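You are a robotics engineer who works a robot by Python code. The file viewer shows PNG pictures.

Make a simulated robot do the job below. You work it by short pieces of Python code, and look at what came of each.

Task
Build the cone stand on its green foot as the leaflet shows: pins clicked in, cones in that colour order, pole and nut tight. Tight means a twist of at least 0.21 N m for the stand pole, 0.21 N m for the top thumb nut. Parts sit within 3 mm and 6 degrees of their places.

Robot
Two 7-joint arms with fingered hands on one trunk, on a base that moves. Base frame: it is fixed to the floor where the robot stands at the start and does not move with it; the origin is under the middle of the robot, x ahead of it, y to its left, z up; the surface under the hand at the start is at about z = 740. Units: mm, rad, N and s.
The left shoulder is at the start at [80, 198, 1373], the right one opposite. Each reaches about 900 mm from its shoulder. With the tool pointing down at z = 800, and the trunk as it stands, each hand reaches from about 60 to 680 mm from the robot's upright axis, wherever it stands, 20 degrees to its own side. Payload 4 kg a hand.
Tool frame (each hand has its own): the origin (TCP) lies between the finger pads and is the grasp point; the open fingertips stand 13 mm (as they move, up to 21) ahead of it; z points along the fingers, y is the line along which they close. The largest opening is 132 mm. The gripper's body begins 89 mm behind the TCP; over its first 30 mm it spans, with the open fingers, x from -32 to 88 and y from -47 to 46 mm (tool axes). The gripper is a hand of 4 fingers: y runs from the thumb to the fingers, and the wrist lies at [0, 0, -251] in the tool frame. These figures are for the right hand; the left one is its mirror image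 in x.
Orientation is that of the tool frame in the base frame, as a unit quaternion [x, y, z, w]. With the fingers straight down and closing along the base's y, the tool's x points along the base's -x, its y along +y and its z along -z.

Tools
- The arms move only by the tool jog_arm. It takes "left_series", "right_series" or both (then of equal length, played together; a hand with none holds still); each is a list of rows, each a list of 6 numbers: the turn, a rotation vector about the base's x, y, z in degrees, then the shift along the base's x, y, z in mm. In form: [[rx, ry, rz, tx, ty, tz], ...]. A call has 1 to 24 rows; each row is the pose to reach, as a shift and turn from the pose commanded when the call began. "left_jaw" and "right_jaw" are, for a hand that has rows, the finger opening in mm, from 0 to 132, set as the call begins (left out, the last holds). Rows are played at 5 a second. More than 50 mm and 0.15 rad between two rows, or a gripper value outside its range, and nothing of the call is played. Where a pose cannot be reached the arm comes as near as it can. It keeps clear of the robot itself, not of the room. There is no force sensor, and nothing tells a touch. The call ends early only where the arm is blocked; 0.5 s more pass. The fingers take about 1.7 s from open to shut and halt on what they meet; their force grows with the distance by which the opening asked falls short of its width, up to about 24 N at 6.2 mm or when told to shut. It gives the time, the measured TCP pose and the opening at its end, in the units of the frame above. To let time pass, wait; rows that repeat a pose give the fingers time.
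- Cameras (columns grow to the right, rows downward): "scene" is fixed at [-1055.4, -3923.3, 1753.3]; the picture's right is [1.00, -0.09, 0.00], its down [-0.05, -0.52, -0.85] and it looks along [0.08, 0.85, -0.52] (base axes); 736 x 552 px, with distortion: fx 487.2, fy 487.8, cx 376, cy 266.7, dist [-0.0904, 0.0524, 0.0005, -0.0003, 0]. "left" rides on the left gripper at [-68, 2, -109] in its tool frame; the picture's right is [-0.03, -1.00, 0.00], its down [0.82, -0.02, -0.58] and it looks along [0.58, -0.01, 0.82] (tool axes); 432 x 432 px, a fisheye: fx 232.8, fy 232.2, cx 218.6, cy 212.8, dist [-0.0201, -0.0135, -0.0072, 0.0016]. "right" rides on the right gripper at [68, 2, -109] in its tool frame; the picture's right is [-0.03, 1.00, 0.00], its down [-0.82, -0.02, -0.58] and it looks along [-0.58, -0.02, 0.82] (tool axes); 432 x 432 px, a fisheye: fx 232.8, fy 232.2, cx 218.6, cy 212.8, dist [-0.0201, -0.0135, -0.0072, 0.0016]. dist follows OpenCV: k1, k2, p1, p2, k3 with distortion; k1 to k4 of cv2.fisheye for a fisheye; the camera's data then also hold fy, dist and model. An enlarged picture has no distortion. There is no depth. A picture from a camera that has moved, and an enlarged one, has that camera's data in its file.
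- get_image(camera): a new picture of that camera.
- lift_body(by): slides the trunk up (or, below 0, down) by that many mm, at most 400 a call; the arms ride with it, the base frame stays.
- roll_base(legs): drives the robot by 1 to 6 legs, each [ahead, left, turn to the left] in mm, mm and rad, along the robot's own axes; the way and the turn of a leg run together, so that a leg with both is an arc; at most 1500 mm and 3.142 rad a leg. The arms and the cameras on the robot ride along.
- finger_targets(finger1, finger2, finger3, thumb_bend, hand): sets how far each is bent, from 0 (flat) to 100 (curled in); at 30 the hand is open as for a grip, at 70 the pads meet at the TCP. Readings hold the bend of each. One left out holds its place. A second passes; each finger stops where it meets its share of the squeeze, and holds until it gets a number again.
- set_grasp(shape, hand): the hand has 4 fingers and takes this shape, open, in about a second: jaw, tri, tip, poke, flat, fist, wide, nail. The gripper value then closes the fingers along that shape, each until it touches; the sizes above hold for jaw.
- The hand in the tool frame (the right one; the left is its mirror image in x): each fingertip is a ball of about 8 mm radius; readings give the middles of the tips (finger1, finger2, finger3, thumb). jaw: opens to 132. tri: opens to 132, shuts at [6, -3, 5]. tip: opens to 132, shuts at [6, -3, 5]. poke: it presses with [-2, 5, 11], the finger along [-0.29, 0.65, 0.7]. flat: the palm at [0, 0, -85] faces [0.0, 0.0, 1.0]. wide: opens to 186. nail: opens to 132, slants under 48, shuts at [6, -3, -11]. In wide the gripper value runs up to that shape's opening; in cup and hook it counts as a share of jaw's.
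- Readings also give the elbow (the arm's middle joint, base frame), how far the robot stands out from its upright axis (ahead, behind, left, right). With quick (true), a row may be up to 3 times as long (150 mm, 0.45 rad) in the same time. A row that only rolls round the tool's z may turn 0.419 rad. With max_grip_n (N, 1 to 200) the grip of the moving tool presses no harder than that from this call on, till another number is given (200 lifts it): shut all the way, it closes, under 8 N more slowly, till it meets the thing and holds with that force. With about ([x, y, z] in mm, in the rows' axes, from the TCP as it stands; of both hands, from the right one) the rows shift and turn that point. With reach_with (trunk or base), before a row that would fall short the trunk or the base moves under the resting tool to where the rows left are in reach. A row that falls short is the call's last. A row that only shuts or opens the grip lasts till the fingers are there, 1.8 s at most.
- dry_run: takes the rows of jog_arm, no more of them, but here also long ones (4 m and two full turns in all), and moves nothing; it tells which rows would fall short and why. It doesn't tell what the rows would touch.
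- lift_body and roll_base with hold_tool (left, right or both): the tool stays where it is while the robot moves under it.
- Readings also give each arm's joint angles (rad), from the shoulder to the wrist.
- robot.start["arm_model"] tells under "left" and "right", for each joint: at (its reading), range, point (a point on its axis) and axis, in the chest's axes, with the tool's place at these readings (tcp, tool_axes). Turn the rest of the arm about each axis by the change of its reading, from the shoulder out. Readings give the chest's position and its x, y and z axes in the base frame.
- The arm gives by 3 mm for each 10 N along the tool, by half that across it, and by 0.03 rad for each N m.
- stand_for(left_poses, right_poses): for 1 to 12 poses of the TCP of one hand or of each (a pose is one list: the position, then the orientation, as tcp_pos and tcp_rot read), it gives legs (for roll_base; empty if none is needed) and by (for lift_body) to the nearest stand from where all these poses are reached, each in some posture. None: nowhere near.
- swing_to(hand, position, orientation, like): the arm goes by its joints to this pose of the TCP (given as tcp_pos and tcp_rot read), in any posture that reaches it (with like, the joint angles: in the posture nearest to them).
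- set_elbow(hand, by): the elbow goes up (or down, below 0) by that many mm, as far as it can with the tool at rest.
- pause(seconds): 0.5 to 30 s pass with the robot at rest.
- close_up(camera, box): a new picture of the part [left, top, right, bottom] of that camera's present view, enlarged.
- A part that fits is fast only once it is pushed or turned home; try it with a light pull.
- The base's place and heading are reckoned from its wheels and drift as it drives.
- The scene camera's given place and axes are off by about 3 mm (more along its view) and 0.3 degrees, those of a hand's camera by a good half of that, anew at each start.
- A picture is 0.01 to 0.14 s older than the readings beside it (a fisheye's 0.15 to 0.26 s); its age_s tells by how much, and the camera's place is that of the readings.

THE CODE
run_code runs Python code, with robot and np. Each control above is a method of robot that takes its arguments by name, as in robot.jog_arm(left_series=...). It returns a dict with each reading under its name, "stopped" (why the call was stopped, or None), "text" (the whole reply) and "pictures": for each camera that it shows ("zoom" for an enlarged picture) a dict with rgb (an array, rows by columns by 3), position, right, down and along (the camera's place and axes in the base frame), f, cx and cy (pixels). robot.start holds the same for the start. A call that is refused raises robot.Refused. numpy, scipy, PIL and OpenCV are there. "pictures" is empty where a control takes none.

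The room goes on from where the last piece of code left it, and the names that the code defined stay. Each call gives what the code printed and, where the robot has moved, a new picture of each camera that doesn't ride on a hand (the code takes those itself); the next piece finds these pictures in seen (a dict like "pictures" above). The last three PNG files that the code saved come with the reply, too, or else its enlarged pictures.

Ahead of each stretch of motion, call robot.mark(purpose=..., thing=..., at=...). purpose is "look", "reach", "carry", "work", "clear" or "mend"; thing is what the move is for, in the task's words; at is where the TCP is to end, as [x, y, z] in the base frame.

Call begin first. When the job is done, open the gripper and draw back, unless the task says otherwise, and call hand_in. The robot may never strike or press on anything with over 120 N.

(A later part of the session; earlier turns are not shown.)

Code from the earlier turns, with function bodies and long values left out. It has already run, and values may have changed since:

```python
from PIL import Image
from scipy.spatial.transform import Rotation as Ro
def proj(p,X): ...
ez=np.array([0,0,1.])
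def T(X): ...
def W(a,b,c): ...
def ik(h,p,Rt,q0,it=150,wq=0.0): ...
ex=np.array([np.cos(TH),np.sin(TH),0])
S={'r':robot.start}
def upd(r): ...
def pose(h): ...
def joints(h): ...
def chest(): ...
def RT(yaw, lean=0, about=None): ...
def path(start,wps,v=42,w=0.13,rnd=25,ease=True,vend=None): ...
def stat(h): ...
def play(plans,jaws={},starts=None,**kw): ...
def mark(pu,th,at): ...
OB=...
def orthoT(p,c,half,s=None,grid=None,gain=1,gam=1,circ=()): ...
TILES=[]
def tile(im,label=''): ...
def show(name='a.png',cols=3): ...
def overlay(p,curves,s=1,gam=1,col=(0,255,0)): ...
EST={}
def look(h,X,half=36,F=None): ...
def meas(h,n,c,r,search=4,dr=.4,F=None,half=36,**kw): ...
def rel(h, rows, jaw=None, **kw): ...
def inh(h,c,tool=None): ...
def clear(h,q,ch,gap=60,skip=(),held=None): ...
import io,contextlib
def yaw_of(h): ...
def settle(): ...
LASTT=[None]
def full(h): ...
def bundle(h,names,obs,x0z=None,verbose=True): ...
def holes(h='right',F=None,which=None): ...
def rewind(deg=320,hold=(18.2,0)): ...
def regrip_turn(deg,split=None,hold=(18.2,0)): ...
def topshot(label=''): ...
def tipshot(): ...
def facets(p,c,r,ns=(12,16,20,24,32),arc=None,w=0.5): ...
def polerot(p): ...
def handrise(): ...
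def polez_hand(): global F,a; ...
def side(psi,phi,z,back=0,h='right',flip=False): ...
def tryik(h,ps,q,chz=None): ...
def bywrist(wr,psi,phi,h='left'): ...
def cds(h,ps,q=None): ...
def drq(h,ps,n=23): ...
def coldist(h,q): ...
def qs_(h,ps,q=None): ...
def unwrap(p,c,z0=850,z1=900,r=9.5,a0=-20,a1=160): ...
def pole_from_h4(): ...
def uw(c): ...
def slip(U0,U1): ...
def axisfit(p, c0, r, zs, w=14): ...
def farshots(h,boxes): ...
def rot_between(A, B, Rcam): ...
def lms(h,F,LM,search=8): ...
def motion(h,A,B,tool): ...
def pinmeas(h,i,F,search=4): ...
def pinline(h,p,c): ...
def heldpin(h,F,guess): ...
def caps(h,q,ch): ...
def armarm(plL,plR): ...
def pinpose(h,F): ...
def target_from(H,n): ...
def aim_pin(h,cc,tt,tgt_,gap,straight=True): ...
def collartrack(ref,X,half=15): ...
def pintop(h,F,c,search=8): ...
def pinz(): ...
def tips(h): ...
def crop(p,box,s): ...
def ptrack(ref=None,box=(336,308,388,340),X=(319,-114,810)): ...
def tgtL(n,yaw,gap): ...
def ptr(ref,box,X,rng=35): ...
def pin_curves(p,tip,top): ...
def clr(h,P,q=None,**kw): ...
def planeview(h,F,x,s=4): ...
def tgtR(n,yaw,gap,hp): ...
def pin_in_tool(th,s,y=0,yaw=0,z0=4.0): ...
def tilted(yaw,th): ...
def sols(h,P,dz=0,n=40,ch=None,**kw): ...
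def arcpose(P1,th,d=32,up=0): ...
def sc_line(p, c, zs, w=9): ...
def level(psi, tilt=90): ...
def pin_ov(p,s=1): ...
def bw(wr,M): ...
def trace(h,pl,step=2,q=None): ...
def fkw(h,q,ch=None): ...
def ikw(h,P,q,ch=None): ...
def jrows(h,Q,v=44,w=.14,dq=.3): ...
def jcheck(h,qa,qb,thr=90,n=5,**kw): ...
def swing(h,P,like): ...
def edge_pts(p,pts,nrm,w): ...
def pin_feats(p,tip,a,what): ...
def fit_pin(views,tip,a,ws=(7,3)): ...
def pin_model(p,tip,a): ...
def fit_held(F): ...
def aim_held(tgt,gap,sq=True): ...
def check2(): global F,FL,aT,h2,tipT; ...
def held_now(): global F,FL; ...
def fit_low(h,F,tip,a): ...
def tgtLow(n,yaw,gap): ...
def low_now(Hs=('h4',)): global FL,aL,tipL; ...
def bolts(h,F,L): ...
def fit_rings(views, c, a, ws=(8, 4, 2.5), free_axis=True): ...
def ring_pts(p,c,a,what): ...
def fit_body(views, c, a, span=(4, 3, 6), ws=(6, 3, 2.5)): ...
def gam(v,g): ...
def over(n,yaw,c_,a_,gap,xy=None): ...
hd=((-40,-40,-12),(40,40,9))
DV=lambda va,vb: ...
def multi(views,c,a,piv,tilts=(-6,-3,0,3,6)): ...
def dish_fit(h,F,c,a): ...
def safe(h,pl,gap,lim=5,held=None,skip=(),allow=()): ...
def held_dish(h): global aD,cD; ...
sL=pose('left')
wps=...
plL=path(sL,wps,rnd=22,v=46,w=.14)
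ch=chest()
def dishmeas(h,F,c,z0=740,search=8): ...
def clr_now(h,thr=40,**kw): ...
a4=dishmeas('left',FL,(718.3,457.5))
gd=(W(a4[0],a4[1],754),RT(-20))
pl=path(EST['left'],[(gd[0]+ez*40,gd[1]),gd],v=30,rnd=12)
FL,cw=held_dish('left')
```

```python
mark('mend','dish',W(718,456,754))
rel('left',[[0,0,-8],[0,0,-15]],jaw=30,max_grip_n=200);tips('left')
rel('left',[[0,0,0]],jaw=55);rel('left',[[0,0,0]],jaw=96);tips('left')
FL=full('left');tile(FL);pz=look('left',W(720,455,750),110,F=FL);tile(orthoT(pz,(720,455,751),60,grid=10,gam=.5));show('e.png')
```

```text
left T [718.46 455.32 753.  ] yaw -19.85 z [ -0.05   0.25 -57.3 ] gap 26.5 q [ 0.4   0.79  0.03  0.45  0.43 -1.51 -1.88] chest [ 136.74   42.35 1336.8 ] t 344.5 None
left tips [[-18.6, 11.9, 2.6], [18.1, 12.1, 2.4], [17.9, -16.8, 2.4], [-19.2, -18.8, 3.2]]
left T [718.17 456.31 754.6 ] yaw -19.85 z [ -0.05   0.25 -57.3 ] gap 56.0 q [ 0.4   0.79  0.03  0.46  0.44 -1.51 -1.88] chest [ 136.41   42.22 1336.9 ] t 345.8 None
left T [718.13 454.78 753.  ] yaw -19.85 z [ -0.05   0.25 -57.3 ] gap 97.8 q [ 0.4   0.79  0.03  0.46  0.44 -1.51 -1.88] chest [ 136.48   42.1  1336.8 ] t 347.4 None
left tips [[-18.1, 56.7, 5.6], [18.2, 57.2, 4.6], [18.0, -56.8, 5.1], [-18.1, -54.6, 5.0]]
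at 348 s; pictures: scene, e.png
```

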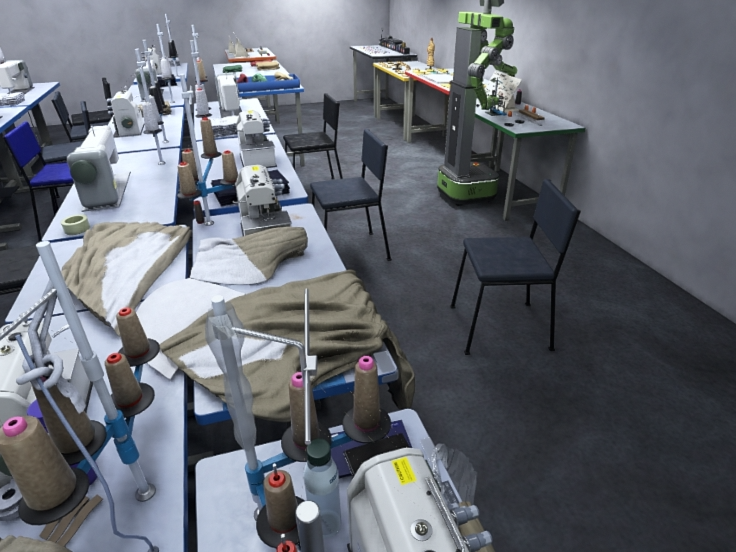

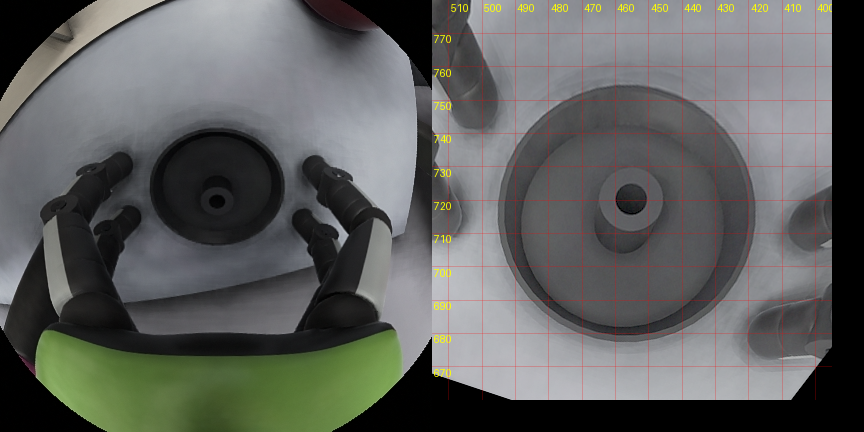

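```python
a=dishmeas('left',FL,(716,456.7),search=4);TILES.clear();d=a-T(EST['left'][0]);print(d)
rel('left',[[d[0]*.8,d[1]*.8,0]]*2,jaw=66);rel('left',[[0,0,0]],jaw=66);tips('left')
mark('carry','dish',W(318.3,106,805))
rel('left',[[0,0,6],[0,0,16]]);tips('left')
cD=np.array([0,0,11.]);aD=np.array([0,0,-1.]);FL,cw=held_dish('left');show('e.png')
```

```text
hub 716.11 456.86 z758.2 r4.44
[-1.18  0.39  4.71]
left T [717.56 456.34 755.  ] yaw -19.85 z [ -0.05   0.25 -57.3 ] gap 71.4 q [ 0.4   0.78  0.04  0.46  0.44 -1.52 -1.88] chest [ 136.48   42.1  1336.8 ] t 348.8 None
left T [717.66 456.32 755.  ] yaw -19.85 z [ -0.05   0.25 -57.3 ] gap 67.4 q [ 0.4   0.78  0.04  0.46  0.44 -1.52 -1.88] chest [ 136.48   42.1  1336.9 ] t 349.7 None
left tips [[-17.2, 43.3, 4.6], [17.9, 42.4, 5.1], [18.6, -41.7, 5.1], [-18.8, -40.8, 5.1]]
left T [716.28 455.2  770.7 ] yaw -19.84 z [ -0.01   0.36 -57.3 ] gap 66.9 q [ 0.4   0.68  0.14  0.54  0.48 -1.63 -1.83] chest [ 136.26   42.05 1336.8 ] t 350.6 None
left tips [[-17.9, 42.3, 5.0], [17.9, 40.7, 5.1], [17.9, -41.3, 4.9], [-18.8, -40.8, 5.1]]
fit rms 0.8197406404014049 sd [0.06 0.03 0.07 0.15 0.15]
dish [710.79 460.28 758.92] lean [ 4.56 -4.57] in hand [-5.57 -1.36 11.69] [ 0.1   0.04 -0.99]
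at 351 s; pictures: scene, e.png
```

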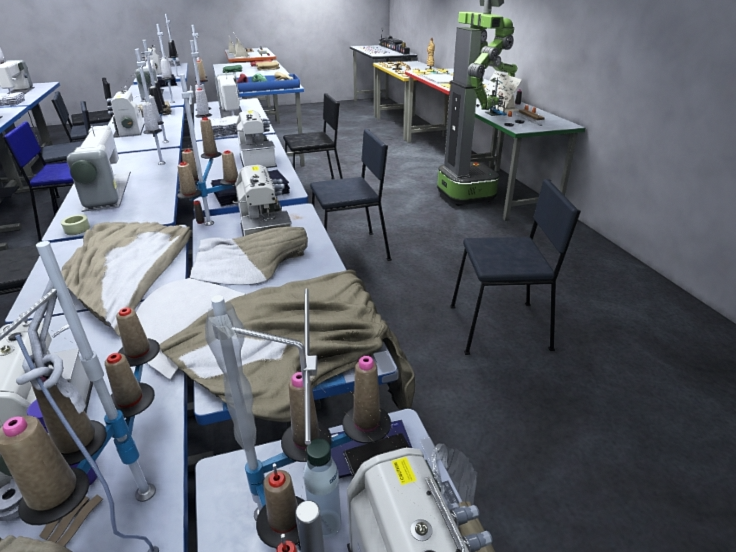

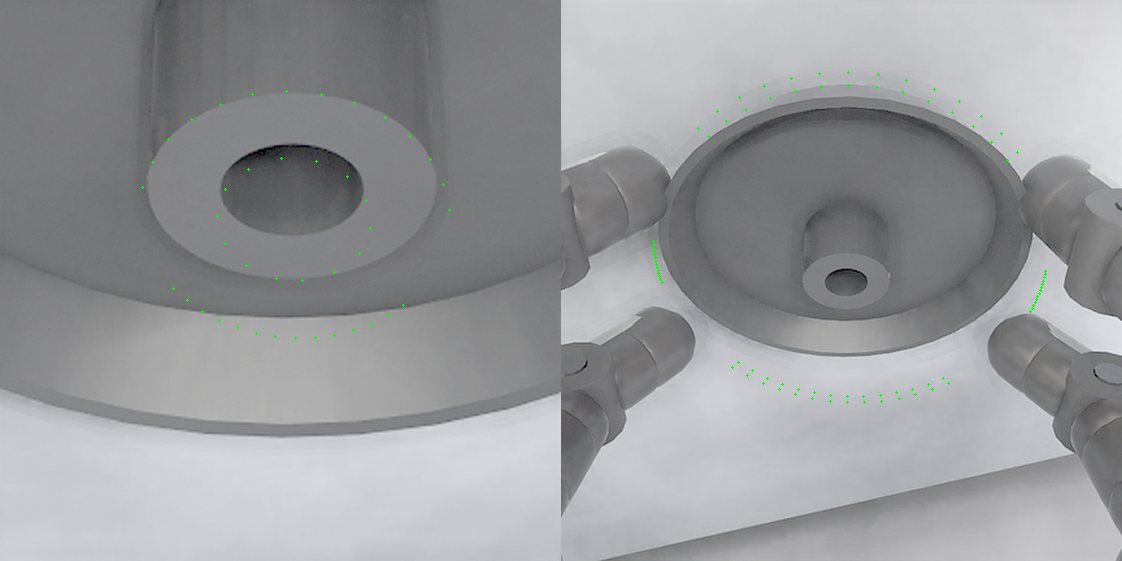

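```python
mark('mend','dish',W(717,456,754))
rel('left',[[0,0,-6],[0,0,-12],[0,0,-16.5]],jaw=84);tips('left')
FL=full('left');a=dishmeas('left',FL,(714,457.5),search=6);d=a-T(EST['left'][0]);print(d,T(EST['left'][0]));tile(FL);show('e.png')
```

```text
left T [715.96 455.17 755.1 ] yaw -19.85 z [ -0.05   0.25 -57.3 ] gap 81.6 q [ 0.4   0.77  0.04  0.47  0.44 -1.52 -1.87] chest [ 136.62   42.27 1336.9 ] t 352.1 None
left tips [[-18.7, 49.6, 5.0], [18.3, 49.3, 5.5], [17.3, -49.8, 4.8], [-19.0, -49.0, 4.8]]
hub 711.92 458.57 z758.2 r4.46
[-3.68  2.25  3.52] [715.6  456.32 754.68]
at 353 s; pictures: scene, e.png
```

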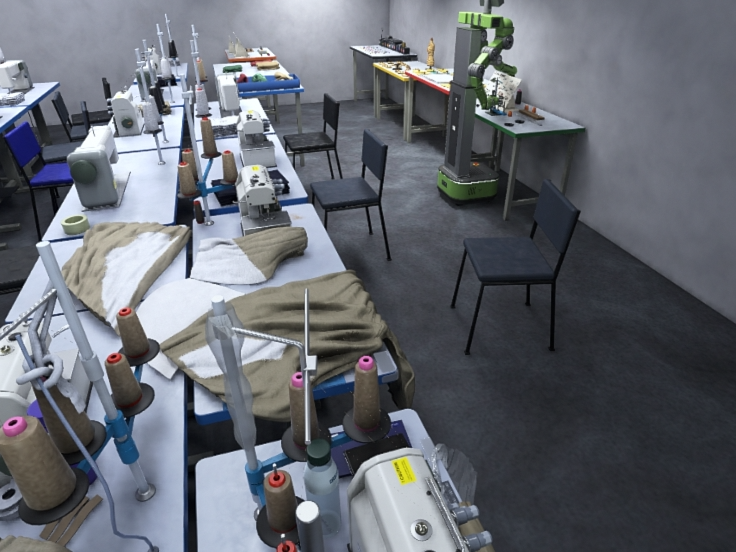

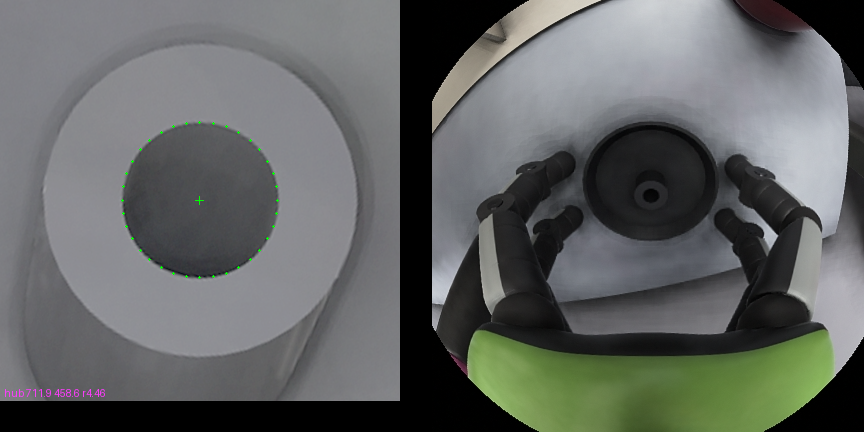

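```python
rel('left',[[d[0],d[1],-.7]])
rel('left',[[0,0,0]],jaw=60);tips('left')
cD=np.array([0,0,11.]);aD=np.array([0,0,-1.]);FL,cw=held_dish('left');tips('left');show('e.png')
```

```text
left T [713.87 457.7  753.9 ] yaw -19.73 z [ -0.05   0.25 -57.3 ] gap 83.4 q [ 0.41  0.75  0.07  0.48  0.45 -1.54 -1.87] chest [ 136.29   42.15 1336.9 ] t 353.3 None
left T [713.83 457.5  754.4 ] yaw -19.85 z [  0.06   0.22 -57.3 ] gap 62.8 q [ 0.41  0.74  0.07  0.49  0.45 -1.54 -1.87] chest [ 136.26   42.05 1336.9 ] t 355.0 None
left tips [[-17.1, 39.3, 5.5], [17.9, 41.7, 5.5], [18.7, -39.1, 5.4], [-18.1, -38.5, 5.1]]
fit rms 0.7485940435095191 sd [0.06 0.03 0.07 0.19 0.17]
dish [710.18 457.53 741.1 ] lean [-1.  -0.5] in hand [-1.73  1.81 13.77] [-0.01  0.01 -1.  ]
left tips [[-17.1, 39.3, 5.5], [18.4, 40.0, 6.2], [18.8, -38.2, 5.0], [-18.1, -38.5, 5.1]]
at 355 s; pictures: scene, e.png
```

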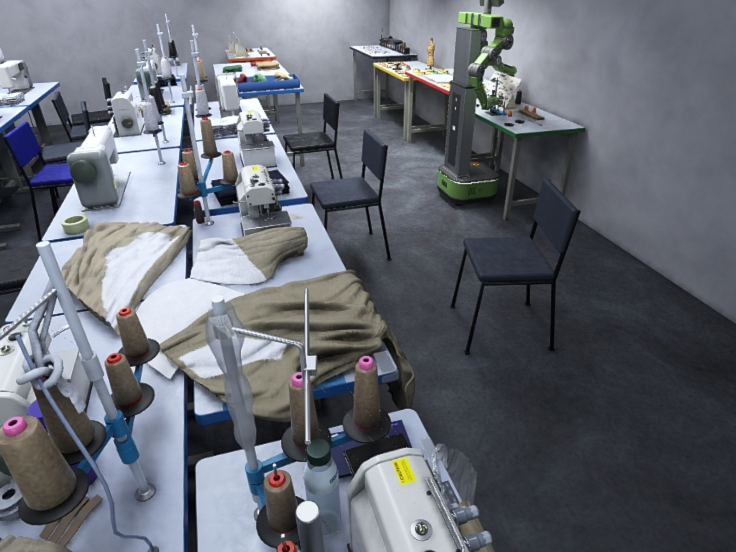

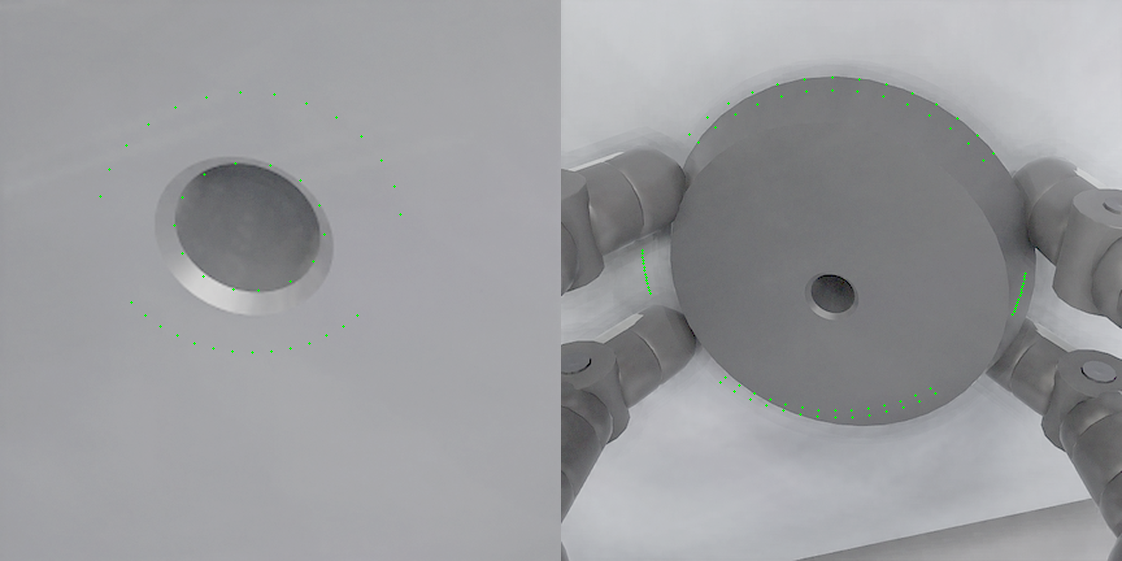

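```python
p0,M=EST['left']
vb=gam(look('left',p0+M@np.array([0,0,0.]),100,F=FL),.45);va=gam(look('left',p0+M@np.array([-2,2,-4.]),26,F=FL),.45)
best=[]
for tx in (-14,-7,0,7,14):
  for ty in (-14,-7,0,7,14):
    up=M@np.array([np.radians(tx),np.radians(ty),-1]);up/=np.linalg.norm(up);b=io.StringIO()
    V=[(va,[('arc',4.46,-1,(-170,170)),('arc',5.46,0,(100,260))]),(vb,[('arc',39,-11,(-40,40)),('arc',33.3,0,(150,210)),('arc',33.3,0,(-50,50))])]
    with contextlib.redirect_stdout(b): cc,aa=fit_pin(V,p0+M@np.array([-1.3,1.8,-4.6]),up,(12,6,3))
    TILES.clear();best.append((float(b.getvalue().split()[2]),cc,aa))
best.sort(key=lambda r:r[0]);cc,aa=fit_pin(V,best[0][1],best[0][2],(3,));print([round(b[0],2) for b in best[:5]],M.T@(cc-p0),M.T@aa,T(cc))
TILES.pop(0);tile(overlay(vb,[],s=1.3));show('e.png')
```

```text
fit rms 0.3017960136780783 sd [0.05 0.02 0.08 0.23 0.5 ]
[0.21, 0.23, 0.24, 0.25, 0.27] [-1.2   2.39 -4.01] [-0.03  0.2  -0.98] [710.48 456.77 758.87]
at 355 s; pictures: e.png
```

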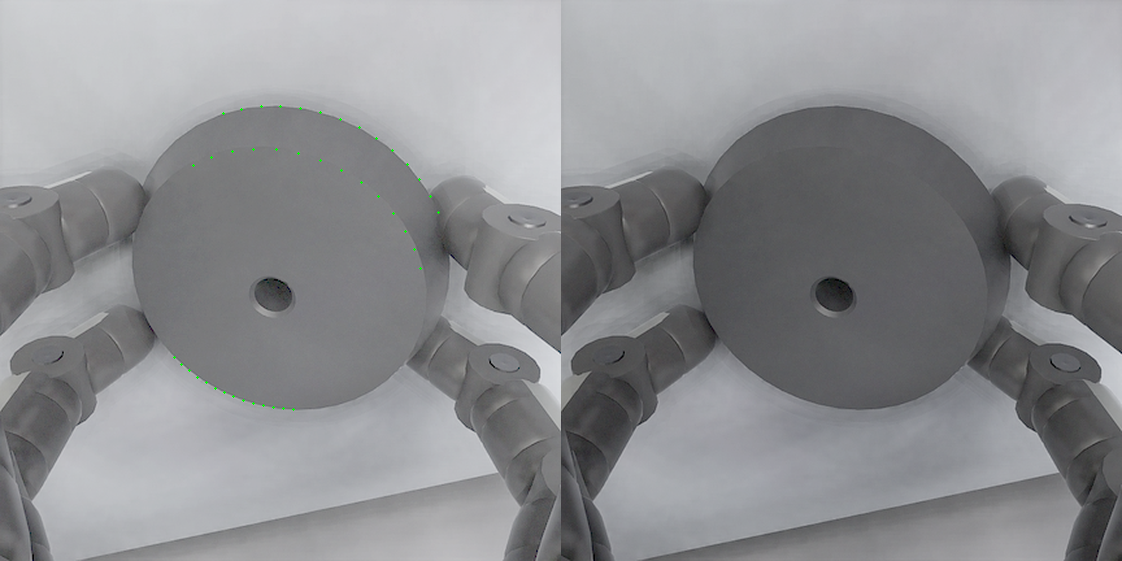

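```python
mark('mend','dish',EST['left'][0])
rel('left',[[0,0,0]],jaw=26,max_grip_n=3);tips('left')
FL=full('left');tips('left');p0,M=EST['left'];tile(overlay(gam(look('left',p0+M@np.array([0,0,-15.]),130,F=FL),.45),[],s=1.6));show('e.png')
```

```text
left T [713.5  456.96 754.3 ] yaw -19.96 z [  0.06   0.22 -57.3 ] gap 56.3 q [ 0.41  0.74  0.07  0.49  0.45 -1.54 -1.87] chest [ 136.36   42.03 1336.8 ] t 356.2 None
left tips [[-18.6, 36.4, 5.0], [18.1, 35.3, 5.0], [18.0, -31.2, 5.2], [-17.9, -36.4, 4.5]]
camera/readings differ [-2.89  3.25  0.29]
left tips [[-17.7, 35.4, 4.8], [17.5, 33.5, 4.7], [18.3, -29.2, 3.5], [-17.5, -35.1, 5.5]]
at 357 s; pictures: scene, e.png
```

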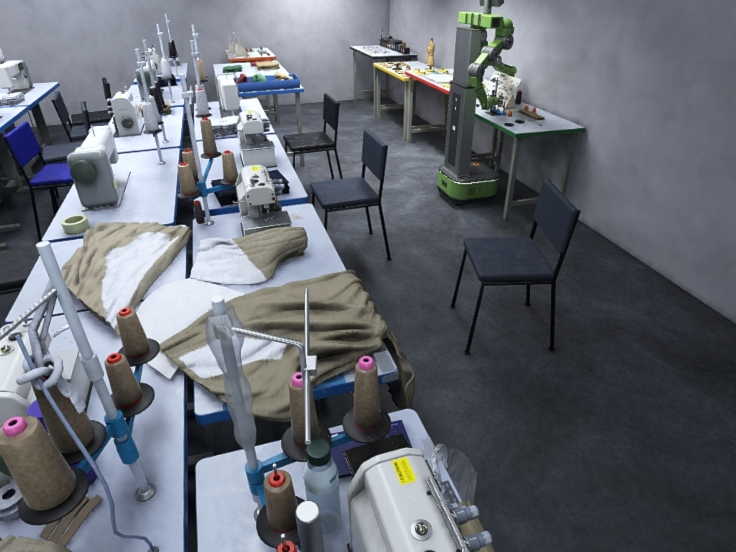

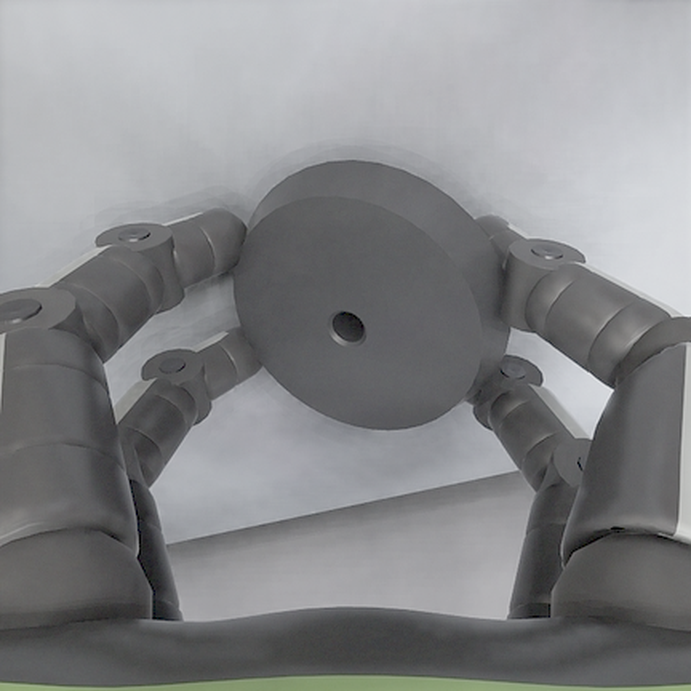

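```python
print(OB.keys(), hd)
F=full('left');stat('left');tips('left')
tile(Image.fromarray(F['rgb']).resize((864,864)),'left');tile(look('scene',W(710,457,760),40),'scene');show('a.png',2)
```

```text
dict_keys(['leaflet', 'wall', 'pole', 'white', 'brown', 'black', 'red', 'bar', 'or1', 'pin1s', 'pin5s', 'pin2s', 'pin4s']) ((-40, -40, -12), (40, 40, 9))
camera/readings differ [-2.89  3.25  0.29]
left T [713.52 457.06 754.6 ] yaw -19.96 z [  0.06   0.22 -57.3 ] gap 53.0 q [ 0.41  0.74  0.07  0.49  0.45 -1.54 -1.87] chest [ 136.26   42.05 1336.9 ] t 356.7 None
left tips [[-17.7, 35.4, 4.8], [17.5, 33.5, 4.7], [18.3, -29.2, 3.5], [-17.5, -35.1, 5.5]]
at 357 s; pictures: a.png
```

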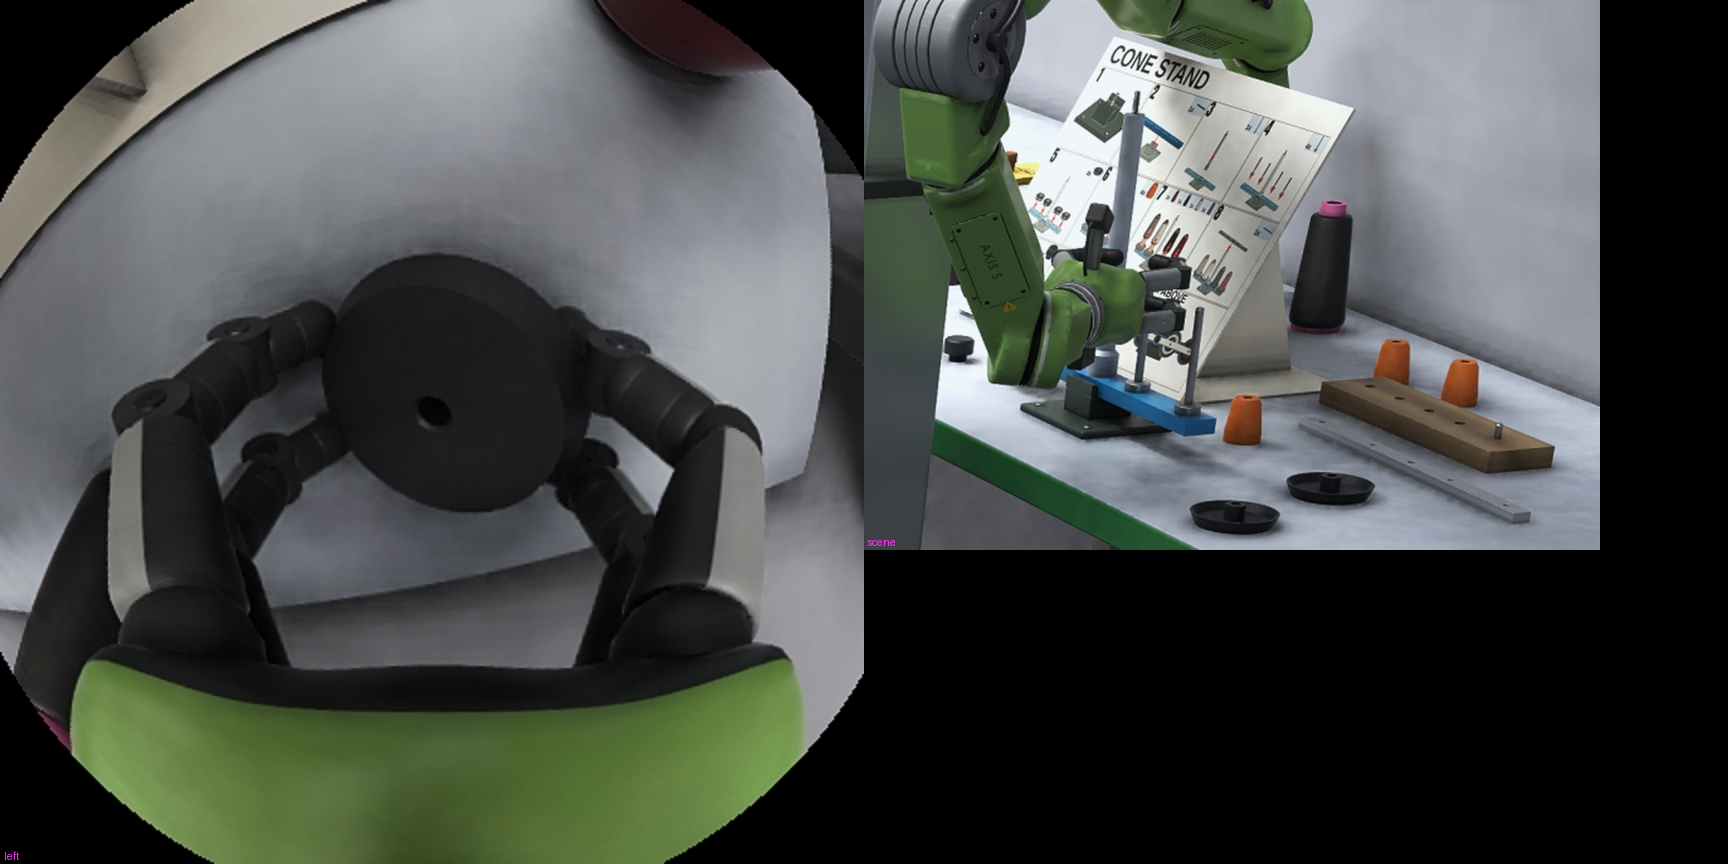

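```python
v=gam(look('left',W(710,457,758),95,F=F),.5)
tile(Image.fromarray(v['rgb']).resize((900,900),Image.LANCZOS),'zoom');show('a.png',1)
print(v['rgb'].shape)
```

```text
(432, 432, 3)
at 357 s; pictures: a.png
```

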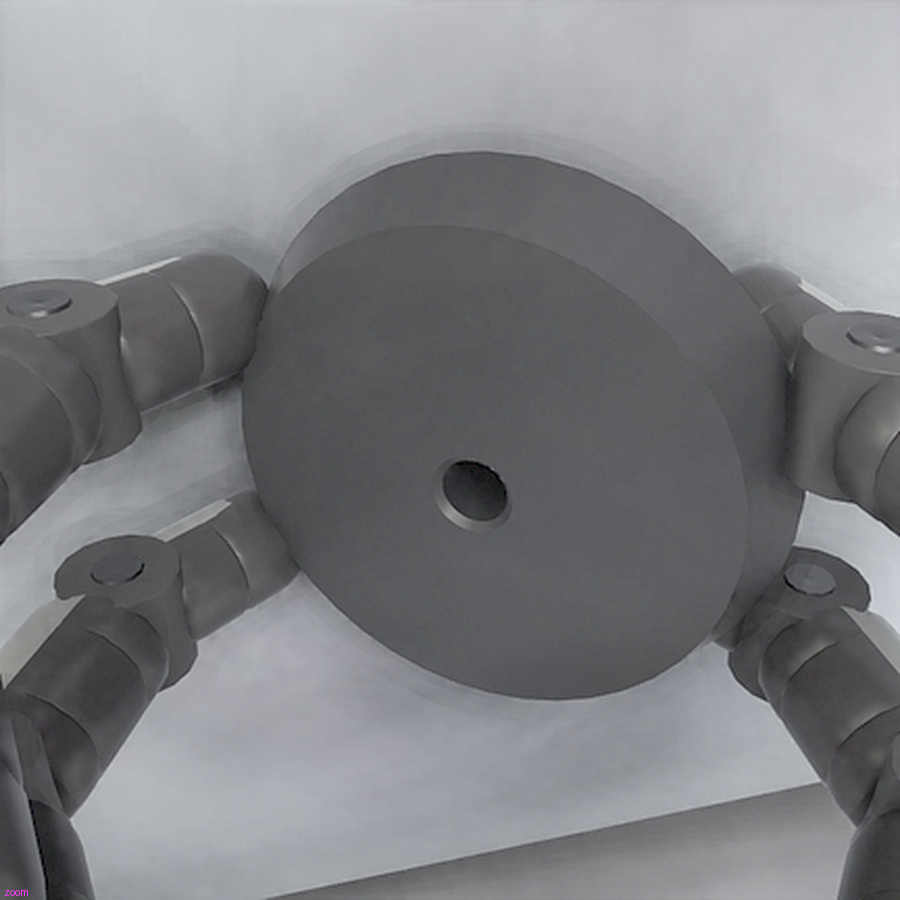

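```python
from scipy.optimize import least_squares
def circ3(c,a,r,h,n=240):
    a=a/np.linalg.norm(a);u=np.cross(a,[1,0,0.1]);u/=np.linalg.norm(u);w=np.cross(a,u);t=np.linspace(0,2*np.pi,n)
    return c+h*a+r*(np.cos(t)[:,None]*u+np.sin(t)[:,None]*w)
def hand_fit(v,sets,c,a,s=900/432):
    def res(x):
        aa=a+np.cross(a,[0,1,0.01])*x[3]+np.cross(a,np.cross(a,[0,1,0.01]))*x[4];aa/=np.linalg.norm(aa);o=[]
        for (r,h),pts in sets:
            U=proj(v,circ3(x[:3],aa,r,h,1500))
            for p_ in pts:o.append(np.linalg.norm(U-((np.array(p_)+.5)/s-.5),axis=1).min())
        res.a=aa;return np.array(o)
    r=least_squares(res,np.r_[c,0,0],x_scale=[1,1,1,.03,.03],diff_step=None,method='trf',jac='3-point');res(r.x);print('rms',np.sqrt(np.mean(r.fun**2)));return r.x[:3],res.a
p0,M=EST['left']
sets=[((33.5,0),[(243,400),(430,224),(600,270),(700,360),(747,490),(700,645),(560,699),(400,655),(300,555),(310,262)]),((39,11),[(400,165),(485,152),(620,185),(735,272),(805,490),(750,610)])]
a0=M@np.array([0,-np.sin(.4),np.cos(.4)])
c,a=hand_fit(v,sets,p0+M@np.array([0,0,-14]),a0)
print('bottom centre tool',M.T@(c-p0),'axis tool',M.T@a,'tilt',np.degrees(np.arccos((M.T@a)[2])),T(c))
for r_,h_ in ((33.5,0),(39,11),(9,18)):
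    P=circ3(c,a,r_,h_);i=P[:,2].argmin();j=P[:,2].argmax();print(r_,'low',M.T@(P[i]-p0),P[i,2],'high',M.T@(P[j]-p0),P[j,2])
tile(overlay(v,[proj(v,circ3(c,a,33.5,0,60)),proj(v,circ3(c,a,39,11,60)),proj(v,circ3(c,a,4.46,0,20))],900/432));show('a.png',1)
print({k:S['r'][k] for k in S['r'] if 'left' in k and ('bend' in k or 'finger' in k)})
```

```text
rms 1.454302458101036
bottom centre tool [ -2.09   0.08 -10.3 ] axis tool [ 0.02 -0.37  0.93] tilt 21.888716337355927 [710.09 459.27 765.05]
33.5 low [-4.06 31.11  2.19] 752.451998981806 high [ -0.56 -30.96 -22.79] 777.6418238854741
39 low [-4.15 32.11 14.45] 740.1913634435786 high [ -0.07 -40.15 -14.63] 769.5168312418787
9 low [-2.24  1.72  9.76] 744.9835597233097 high [ -1.3  -14.96   3.05] 751.7509753690712
{'left_finger_gap': 53.0, 'left_bend': [54.0, 55.0, 58.0, 53.0], 'left_fingertips': [[-17.7, 35.4, 4.8], [17.5, 33.5, 4.7], [18.3, -29.2, 3.5], [-17.5, -35.1, 5.5]]}
at 357 s; pictures: a.png
```

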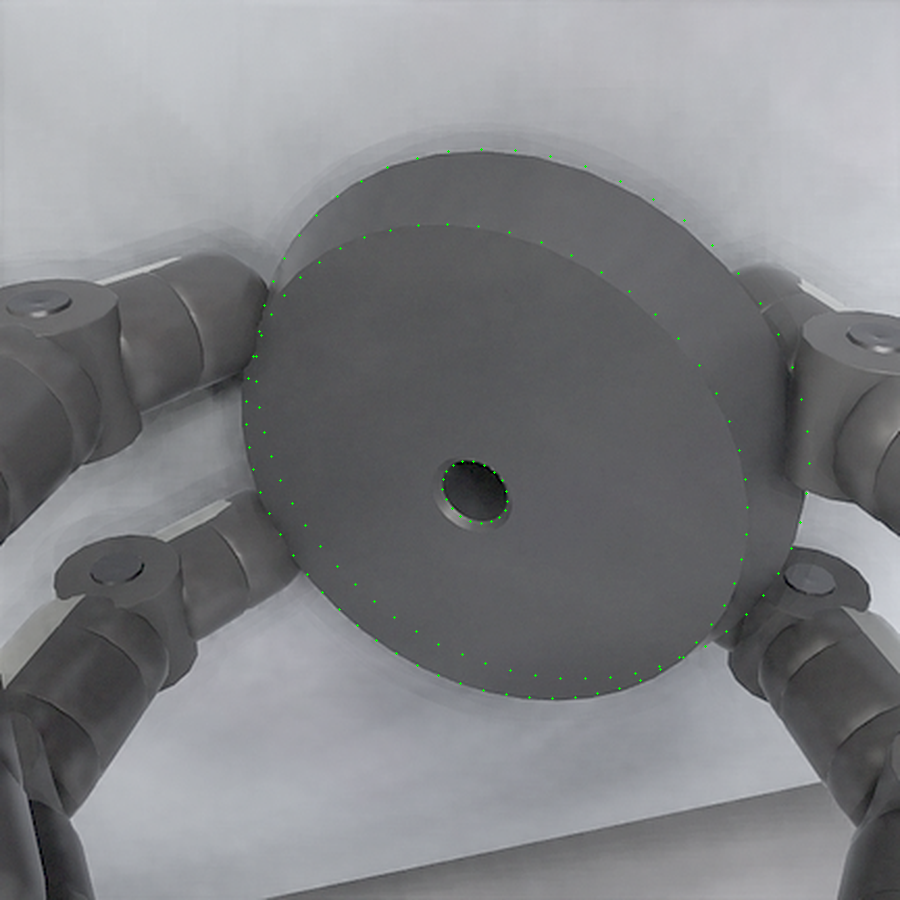

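```python
def rayt(v,uv,x,s=900/432):
    u=(np.array(uv)+.5)/s-.5;d=np.array(v['right'])*(u[0]-v['cx'])/v['f']+np.array(v['down'])*(u[1]-v['cy'])/v['f']+np.array(v['along'])
    o=M.T@(np.array(v['position'])-p0);d=M.T@d;return o+d*(x-o[0])/d[0]
for n,uv,x in (('thumb DIP',(880,337),-27),('thumb DIP rim',(803,335),-26),('f1 DIP',(38,305),-27),('f1 DIP rim',(118,305),-26),('f3 DIP',(809,579),9),('f2 DIP',(117,570),9),('f2 rim',(178,565),10),('f1 tip',(268,290),-17.7),('f2 tip',(300,570),17.5)):print(n,rayt(v,uv,x))
for x_ in (-17.5,18.3):
    P=(circ3(c,a,39,11,2000)-p0)@M;k=np.where((abs(P[:,0]-x_)<.2))[0];print(x_,P[k[0]],P[k[-1]])
```

```text
thumb DIP [-27.   -42.63 -16.2 ]
thumb DIP rim [-26.   -35.26 -13.86]
f1 DIP [-27.    47.89 -12.72]
f1 DIP rim [-26.    40.36  -9.87]
f3 DIP [  9.   -44.2  -12.57]
f2 DIP [  9.    46.28 -13.36]
f2 rim [ 10.    39.23 -10.82]
f1 tip [-17.7   29.31  16.09]
f2 tip [17.5 25.1 -2. ]
-17.5 [-17.33  29.09  13.54] [-17.31 -37.36 -13.11]
18.3 [ 18.14 -34.93 -12.95] [18.12 27.23 11.98]
at 357 s; pictures: none, as the robot has not moved
```

```python
h='left';pr,Mr=pose(h);piv=np.array([0,32,14.4]);Pw=pr+Mr@piv;Y=Mr[:,1].copy();Y[2]=0;Y/=np.linalg.norm(Y)
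def tilted(al,sh=0,up=0):
    M_=Ro.from_rotvec(np.cross(ez,Y)*np.radians(al)).as_matrix()@Mr;return Pw+Y*sh+ez*up-M_@piv,M_
for al,sh in ((25,0),(25,-25),(30,-30),(35,-30),(35,-45)):
    P=tilted(al,sh,5);pl=path(pose(h),[P],v=25,w=.08);print(al,sh,T(P[0]),safe(h,pl,54))
    q=joints(h);ch=chest()
    for a_,b_ in pl:q,e,_=ik(h,ch[1].T@(a_-ch[0]),ch[1].T@b_,q)
    print('  end',{n:(round(d),k) for n,(d,k) in clear(h,q,ch,gap=54).items() if d<70})
```

```text
left 7 rows; col 201 q [ 0.23  0.29  0.28  0.93  0.06 -1.51 -1.64] {'leaflet': (-31, 'fore', 6), 'black': (14, 'body', 6)}
every row is in reach
25 0 [710.4  448.48 771.74] False
  end {'leaflet': (-31, 'fore'), 'wall': (69, 'fing'), 'black': (14, 'body')}
left 7 rows; col 214 q [ 0.27  0.37  0.24  0.87  0.05 -1.46 -1.69] {'leaflet': (-26, 'fore', 6), 'black': (28, 'body', 6)}
every row is in reach
25 -25 [718.94 471.97 771.74] False
  end {'leaflet': (-26, 'fore'), 'wall': (61, 'fing'), 'black': (28, 'body'), 'red': (63, 'cam')}
left 9 rows; col 209 q [ 0.24  0.34  0.23  0.9  -0.06 -1.42 -1.65] {'leaflet': (-35, 'fore', 8), 'black': (21, 'body', 8)}
every row is in reach
30 -30 [719.82 474.41 773.62] False
  end {'leaflet': (-35, 'fore'), 'wall': (61, 'fing'), 'black': (21, 'body'), 'red': (67, 'cam')}
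left 10 rows; col 203 q [ 0.21  0.3   0.22  0.93 -0.17 -1.38 -1.59] {'leaflet': (-43, 'fore', 9), 'black': (13, 'body', 9)}
every row is in reach
35 -30 [718.94 472.   775.29] False
  end {'leaflet': (-43, 'fore'), 'wall': (62, 'fing'), 'black': (13, 'body')}
left 10 rows; col 210 q [ 0.23  0.35  0.2   0.9  -0.18 -1.34 -1.62] {'leaflet': (-42, 'fore', 9), 'black': (20, 'body', 9)}
every row is in reach
35 -45 [724.06 486.1  775.29] False
  end {'leaflet': (-42, 'fore'), 'wall': (57, 'fing'), 'black': (20, 'body'), 'red': (63, 'cam')}
at 357 s; pictures: scene
```

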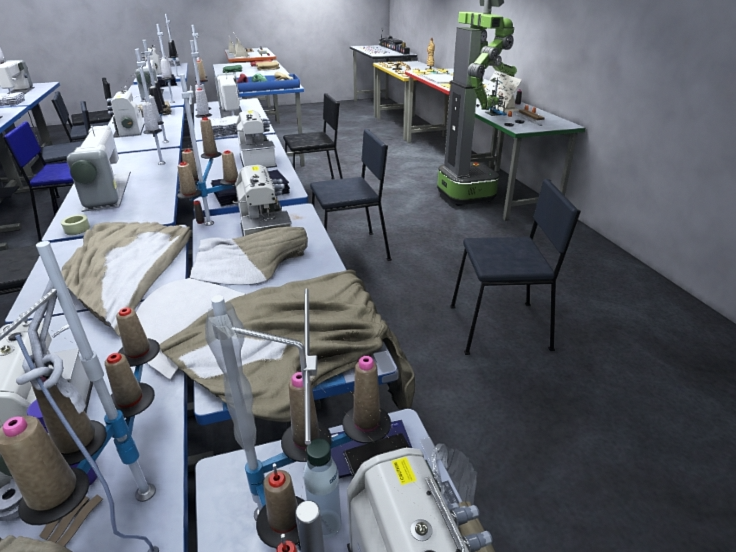

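```python
def endclear(h,pl,gap,lim=60,**kw):
    q=joints(h);ch=chest()
    for a_,b_ in pl:q,e,_=ik(h,ch[1].T@(a_-ch[0]),ch[1].T@b_,q)
    print('  end',{n:(round(d),k) for n,(d,k) in clear(h,q,ch,gap=gap,**kw).items() if d<lim})
print({n:(round(d),k) for n,(d,k) in clear(h,joints(h),chest(),gap=54).items() if d<70})
for al,sh in ((22,-92),(25,-105),(28,-115),(30,-125)):
    wps=[tilted(0,-2,4)]+[tilted(al*f,sh*f,4+2*f) for f in (.33,.66,1)]
    pl=path(pose(h),wps,v=25,w=.08,rnd=6);print(al,sh,T(wps[-1][0]),T(wps[-1][0]-251*wps[-1][1][:,2]),safe(h,pl,54));endclear(h,pl,54)
tile(orthoT(F,(720,520,740),(110,130),grid=20,gam=.7));show('a.png',1)
```

```text
{'leaflet': (17, 'fore'), 'wall': (43, 'wrist'), 'black': (52, 'fing'), 'red': (42, 'cam')}
left 7 rows; col 261 q [ 0.4   0.7   0.04  0.59  0.04 -1.28 -1.85] {'leaflet': (7, 'fore', 6), 'red': (14, 'cam', 5)}
every row is in reach
22 -92 [742.27 536.23 771.51] [ 709.92  446.96 1003.85] True
  end {'leaflet': (7, 'fore'), 'wall': (37, 'fing'), 'red': (14, 'cam')}
left 8 rows; col 261 q [ 0.39  0.72  0.02  0.58 -0.03 -1.22 -1.83] {'leaflet': (6, 'fore', 7), 'wall': (33, 'fing', 7), 'red': (14, 'cam', 5)}
every row is in reach
25 -105 [746.25 547.17 772.74] [709.78 446.59 999.8 ] True
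  end {'leaflet': (6, 'fore'), 'wall': (33, 'fing'), 'red': (14, 'cam')}
left 8 rows; col 260 q [ 0.39  0.72  0.    0.58 -0.1  -1.18 -1.81] {'leaflet': (3, 'fore', 7), 'wall': (31, 'fing', 7), 'red': (14, 'cam', 5)}
every row is in reach
28 -115 [749.17 555.23 773.9 ] [708.7  443.62 995.04] False
  end {'leaflet': (3, 'fore'), 'wall': (31, 'fing'), 'red': (14, 'cam')}
left 9 rows; col 261 q [ 0.39  0.75 -0.03  0.55 -0.16 -1.13 -1.8 ] {'leaflet': (4, 'fore', 8), 'wall': (28, 'fing', 8), 'red': (14, 'cam', 5)}
every row is in reach
30 -125 [752.25 563.7  774.62] [709.17 444.9  991.49] False
  end {'leaflet': (4, 'fore'), 'wall': (28, 'fing'), 'red': (14, 'cam')}
at 357 s; pictures: scene, a.png
```

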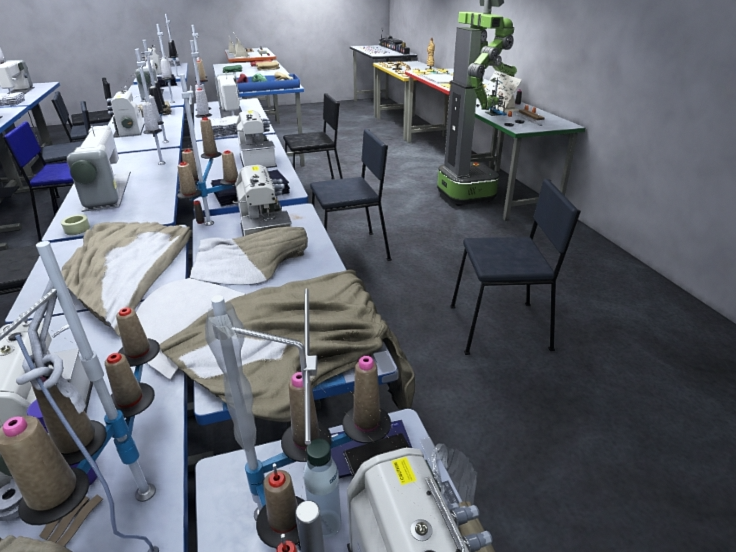

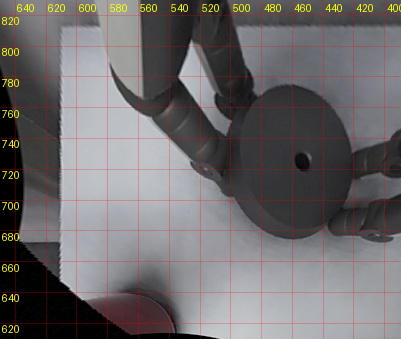

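```python
def tl(al,sh,up,dx): 
    P=tilted(al,sh,up);return P[0]+ex*dx,P[1]
wps=[tl(0,-2,3,1)]+[tl(24*f,-103*f,3+2*f,8*f**.5) for f in (.33,.66,1)]
pl=path(pose(h),wps,v=20,w=.07,rnd=6);ok=safe(h,pl,54);endclear(h,pl,54)
if ok:
    mark('mend','black dish (turn it right way up)',wps[-1][0]);play({h:pl})
    F=full(h);tips(h);p0,M=EST[h];v=gam(look(h,p0+M@np.array([0,0,-4]),95,F=F),.5)
    tile(Image.fromarray(v['rgb']).resize((900,900),Image.LANCZOS),'zoom');tile(Image.fromarray(F['rgb']).resize((864,864)),'left');show('a.png',2)
```

```text
left 8 rows; col 268 q [ 0.39  0.83 -0.06  0.49 -0.05 -1.17 -1.83] {'leaflet': (18, 'fore', 5), 'wall': (26, 'fing', 7), 'red': (21, 'cam', 4)}
every row is in reach
  end {'leaflet': (19, 'fore'), 'wall': (26, 'fing'), 'red': (22, 'cam')}
left T [752.25 547.72 769.1 ] yaw -19.93 z [  7.6   21.83 -52.43] gap 52.5 q [ 0.4   0.84 -0.06  0.47 -0.05 -1.16 -1.84] chest [ 136.74   42.35 1336.8 ] t 358.6 None
left tips [[-17.7, 35.4, 4.8], [17.5, 33.5, 4.7], [17.8, -28.3, 4.3], [-17.5, -35.1, 5.5]]
at 359 s; pictures: scene, a.png
```

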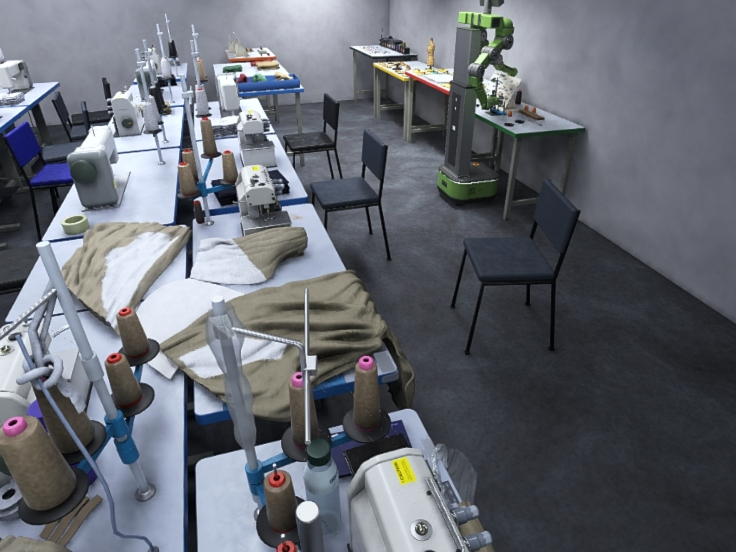

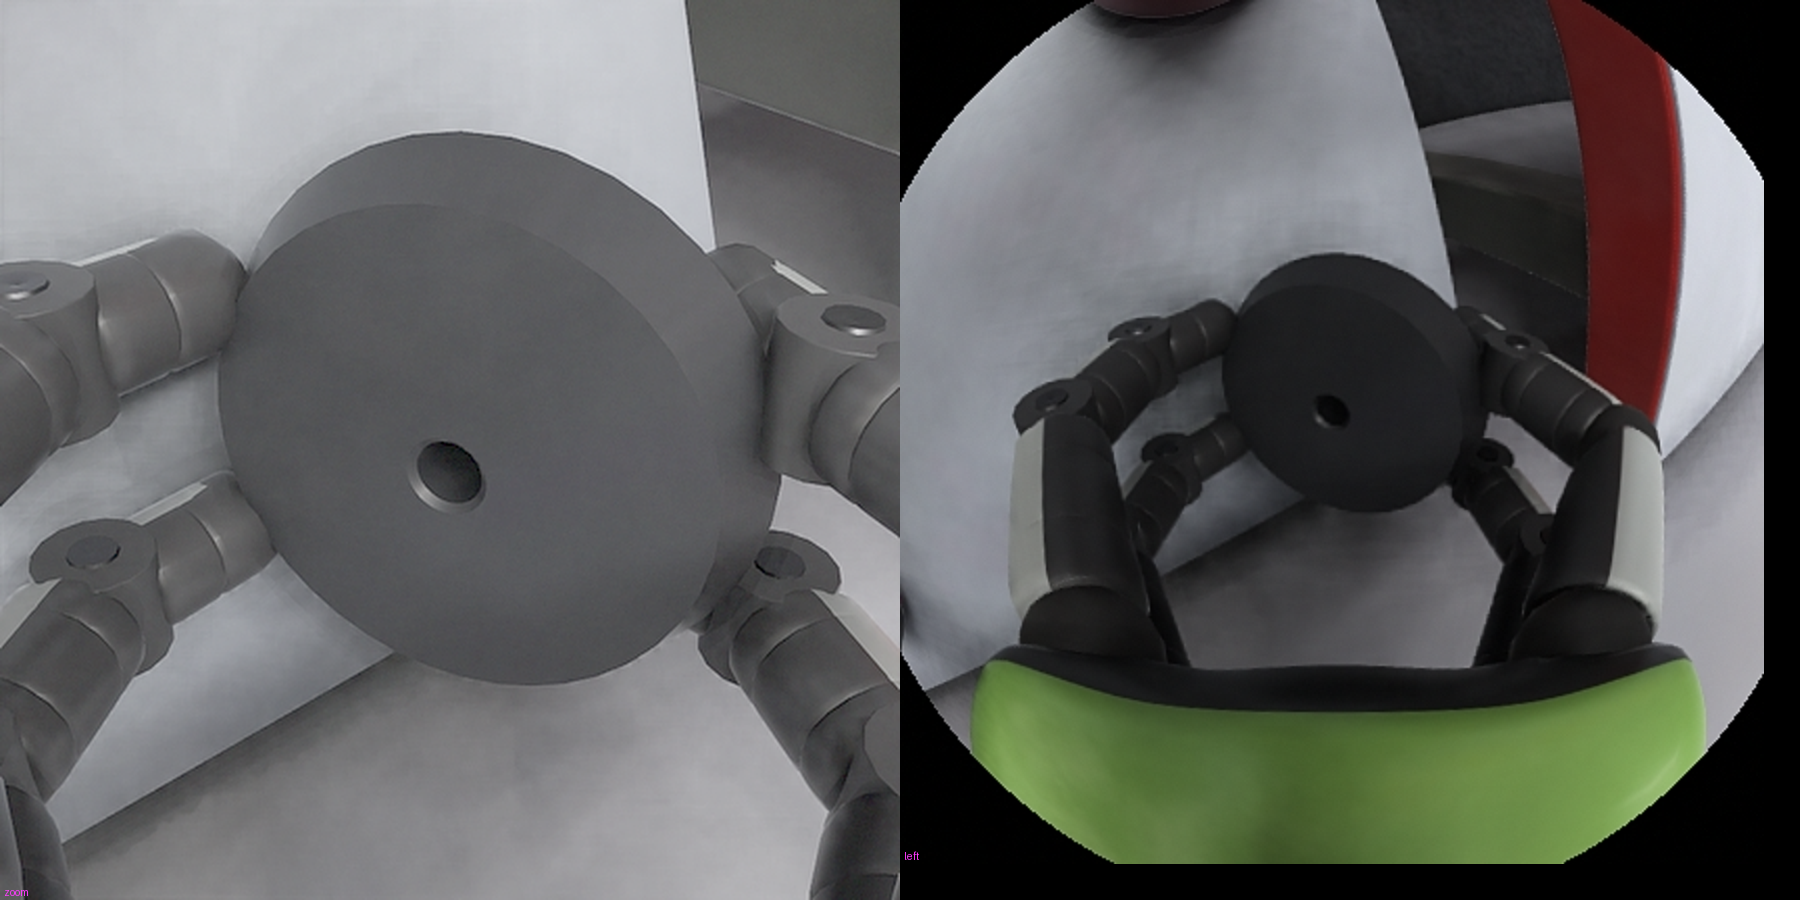

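```python
mark('mend','black dish (turn it right way up)',pose(h)[0])
r=upd(robot.finger_targets(finger1=51,finger2=51,hand='left'));print(r['text'].split('time:')[0]);stat(h);tips(h);print(r['left_bend'])
LASTT[0]=S['r']['time'];F=full(h);p0,M=EST[h];v=gam(look(h,p0+M@np.array([0,0,-4]),95,F=F),.5)
tile(Image.fromarray(v['rgb']).resize((900,900),Image.LANCZOS),'zoom');show('a.png',2)
```

```text
left T [752.52 547.55 769.4 ] yaw -19.84 z [  7.69  21.81 -52.43] gap 58.6 q [ 0.4   0.84 -0.06  0.47 -0.05 -1.16 -1.83] chest [ 136.62   42.27 1336.9 ] t 360.0 None
left tips [[-18.0, 39.2, 5.3], [18.7, 37.6, 5.3], [17.8, -28.3, 4.3], [-19.5, -35.0, 5.7]]
[51.0, 52.0, 58.0, 53.0]
at 360 s; pictures: scene, a.png
```

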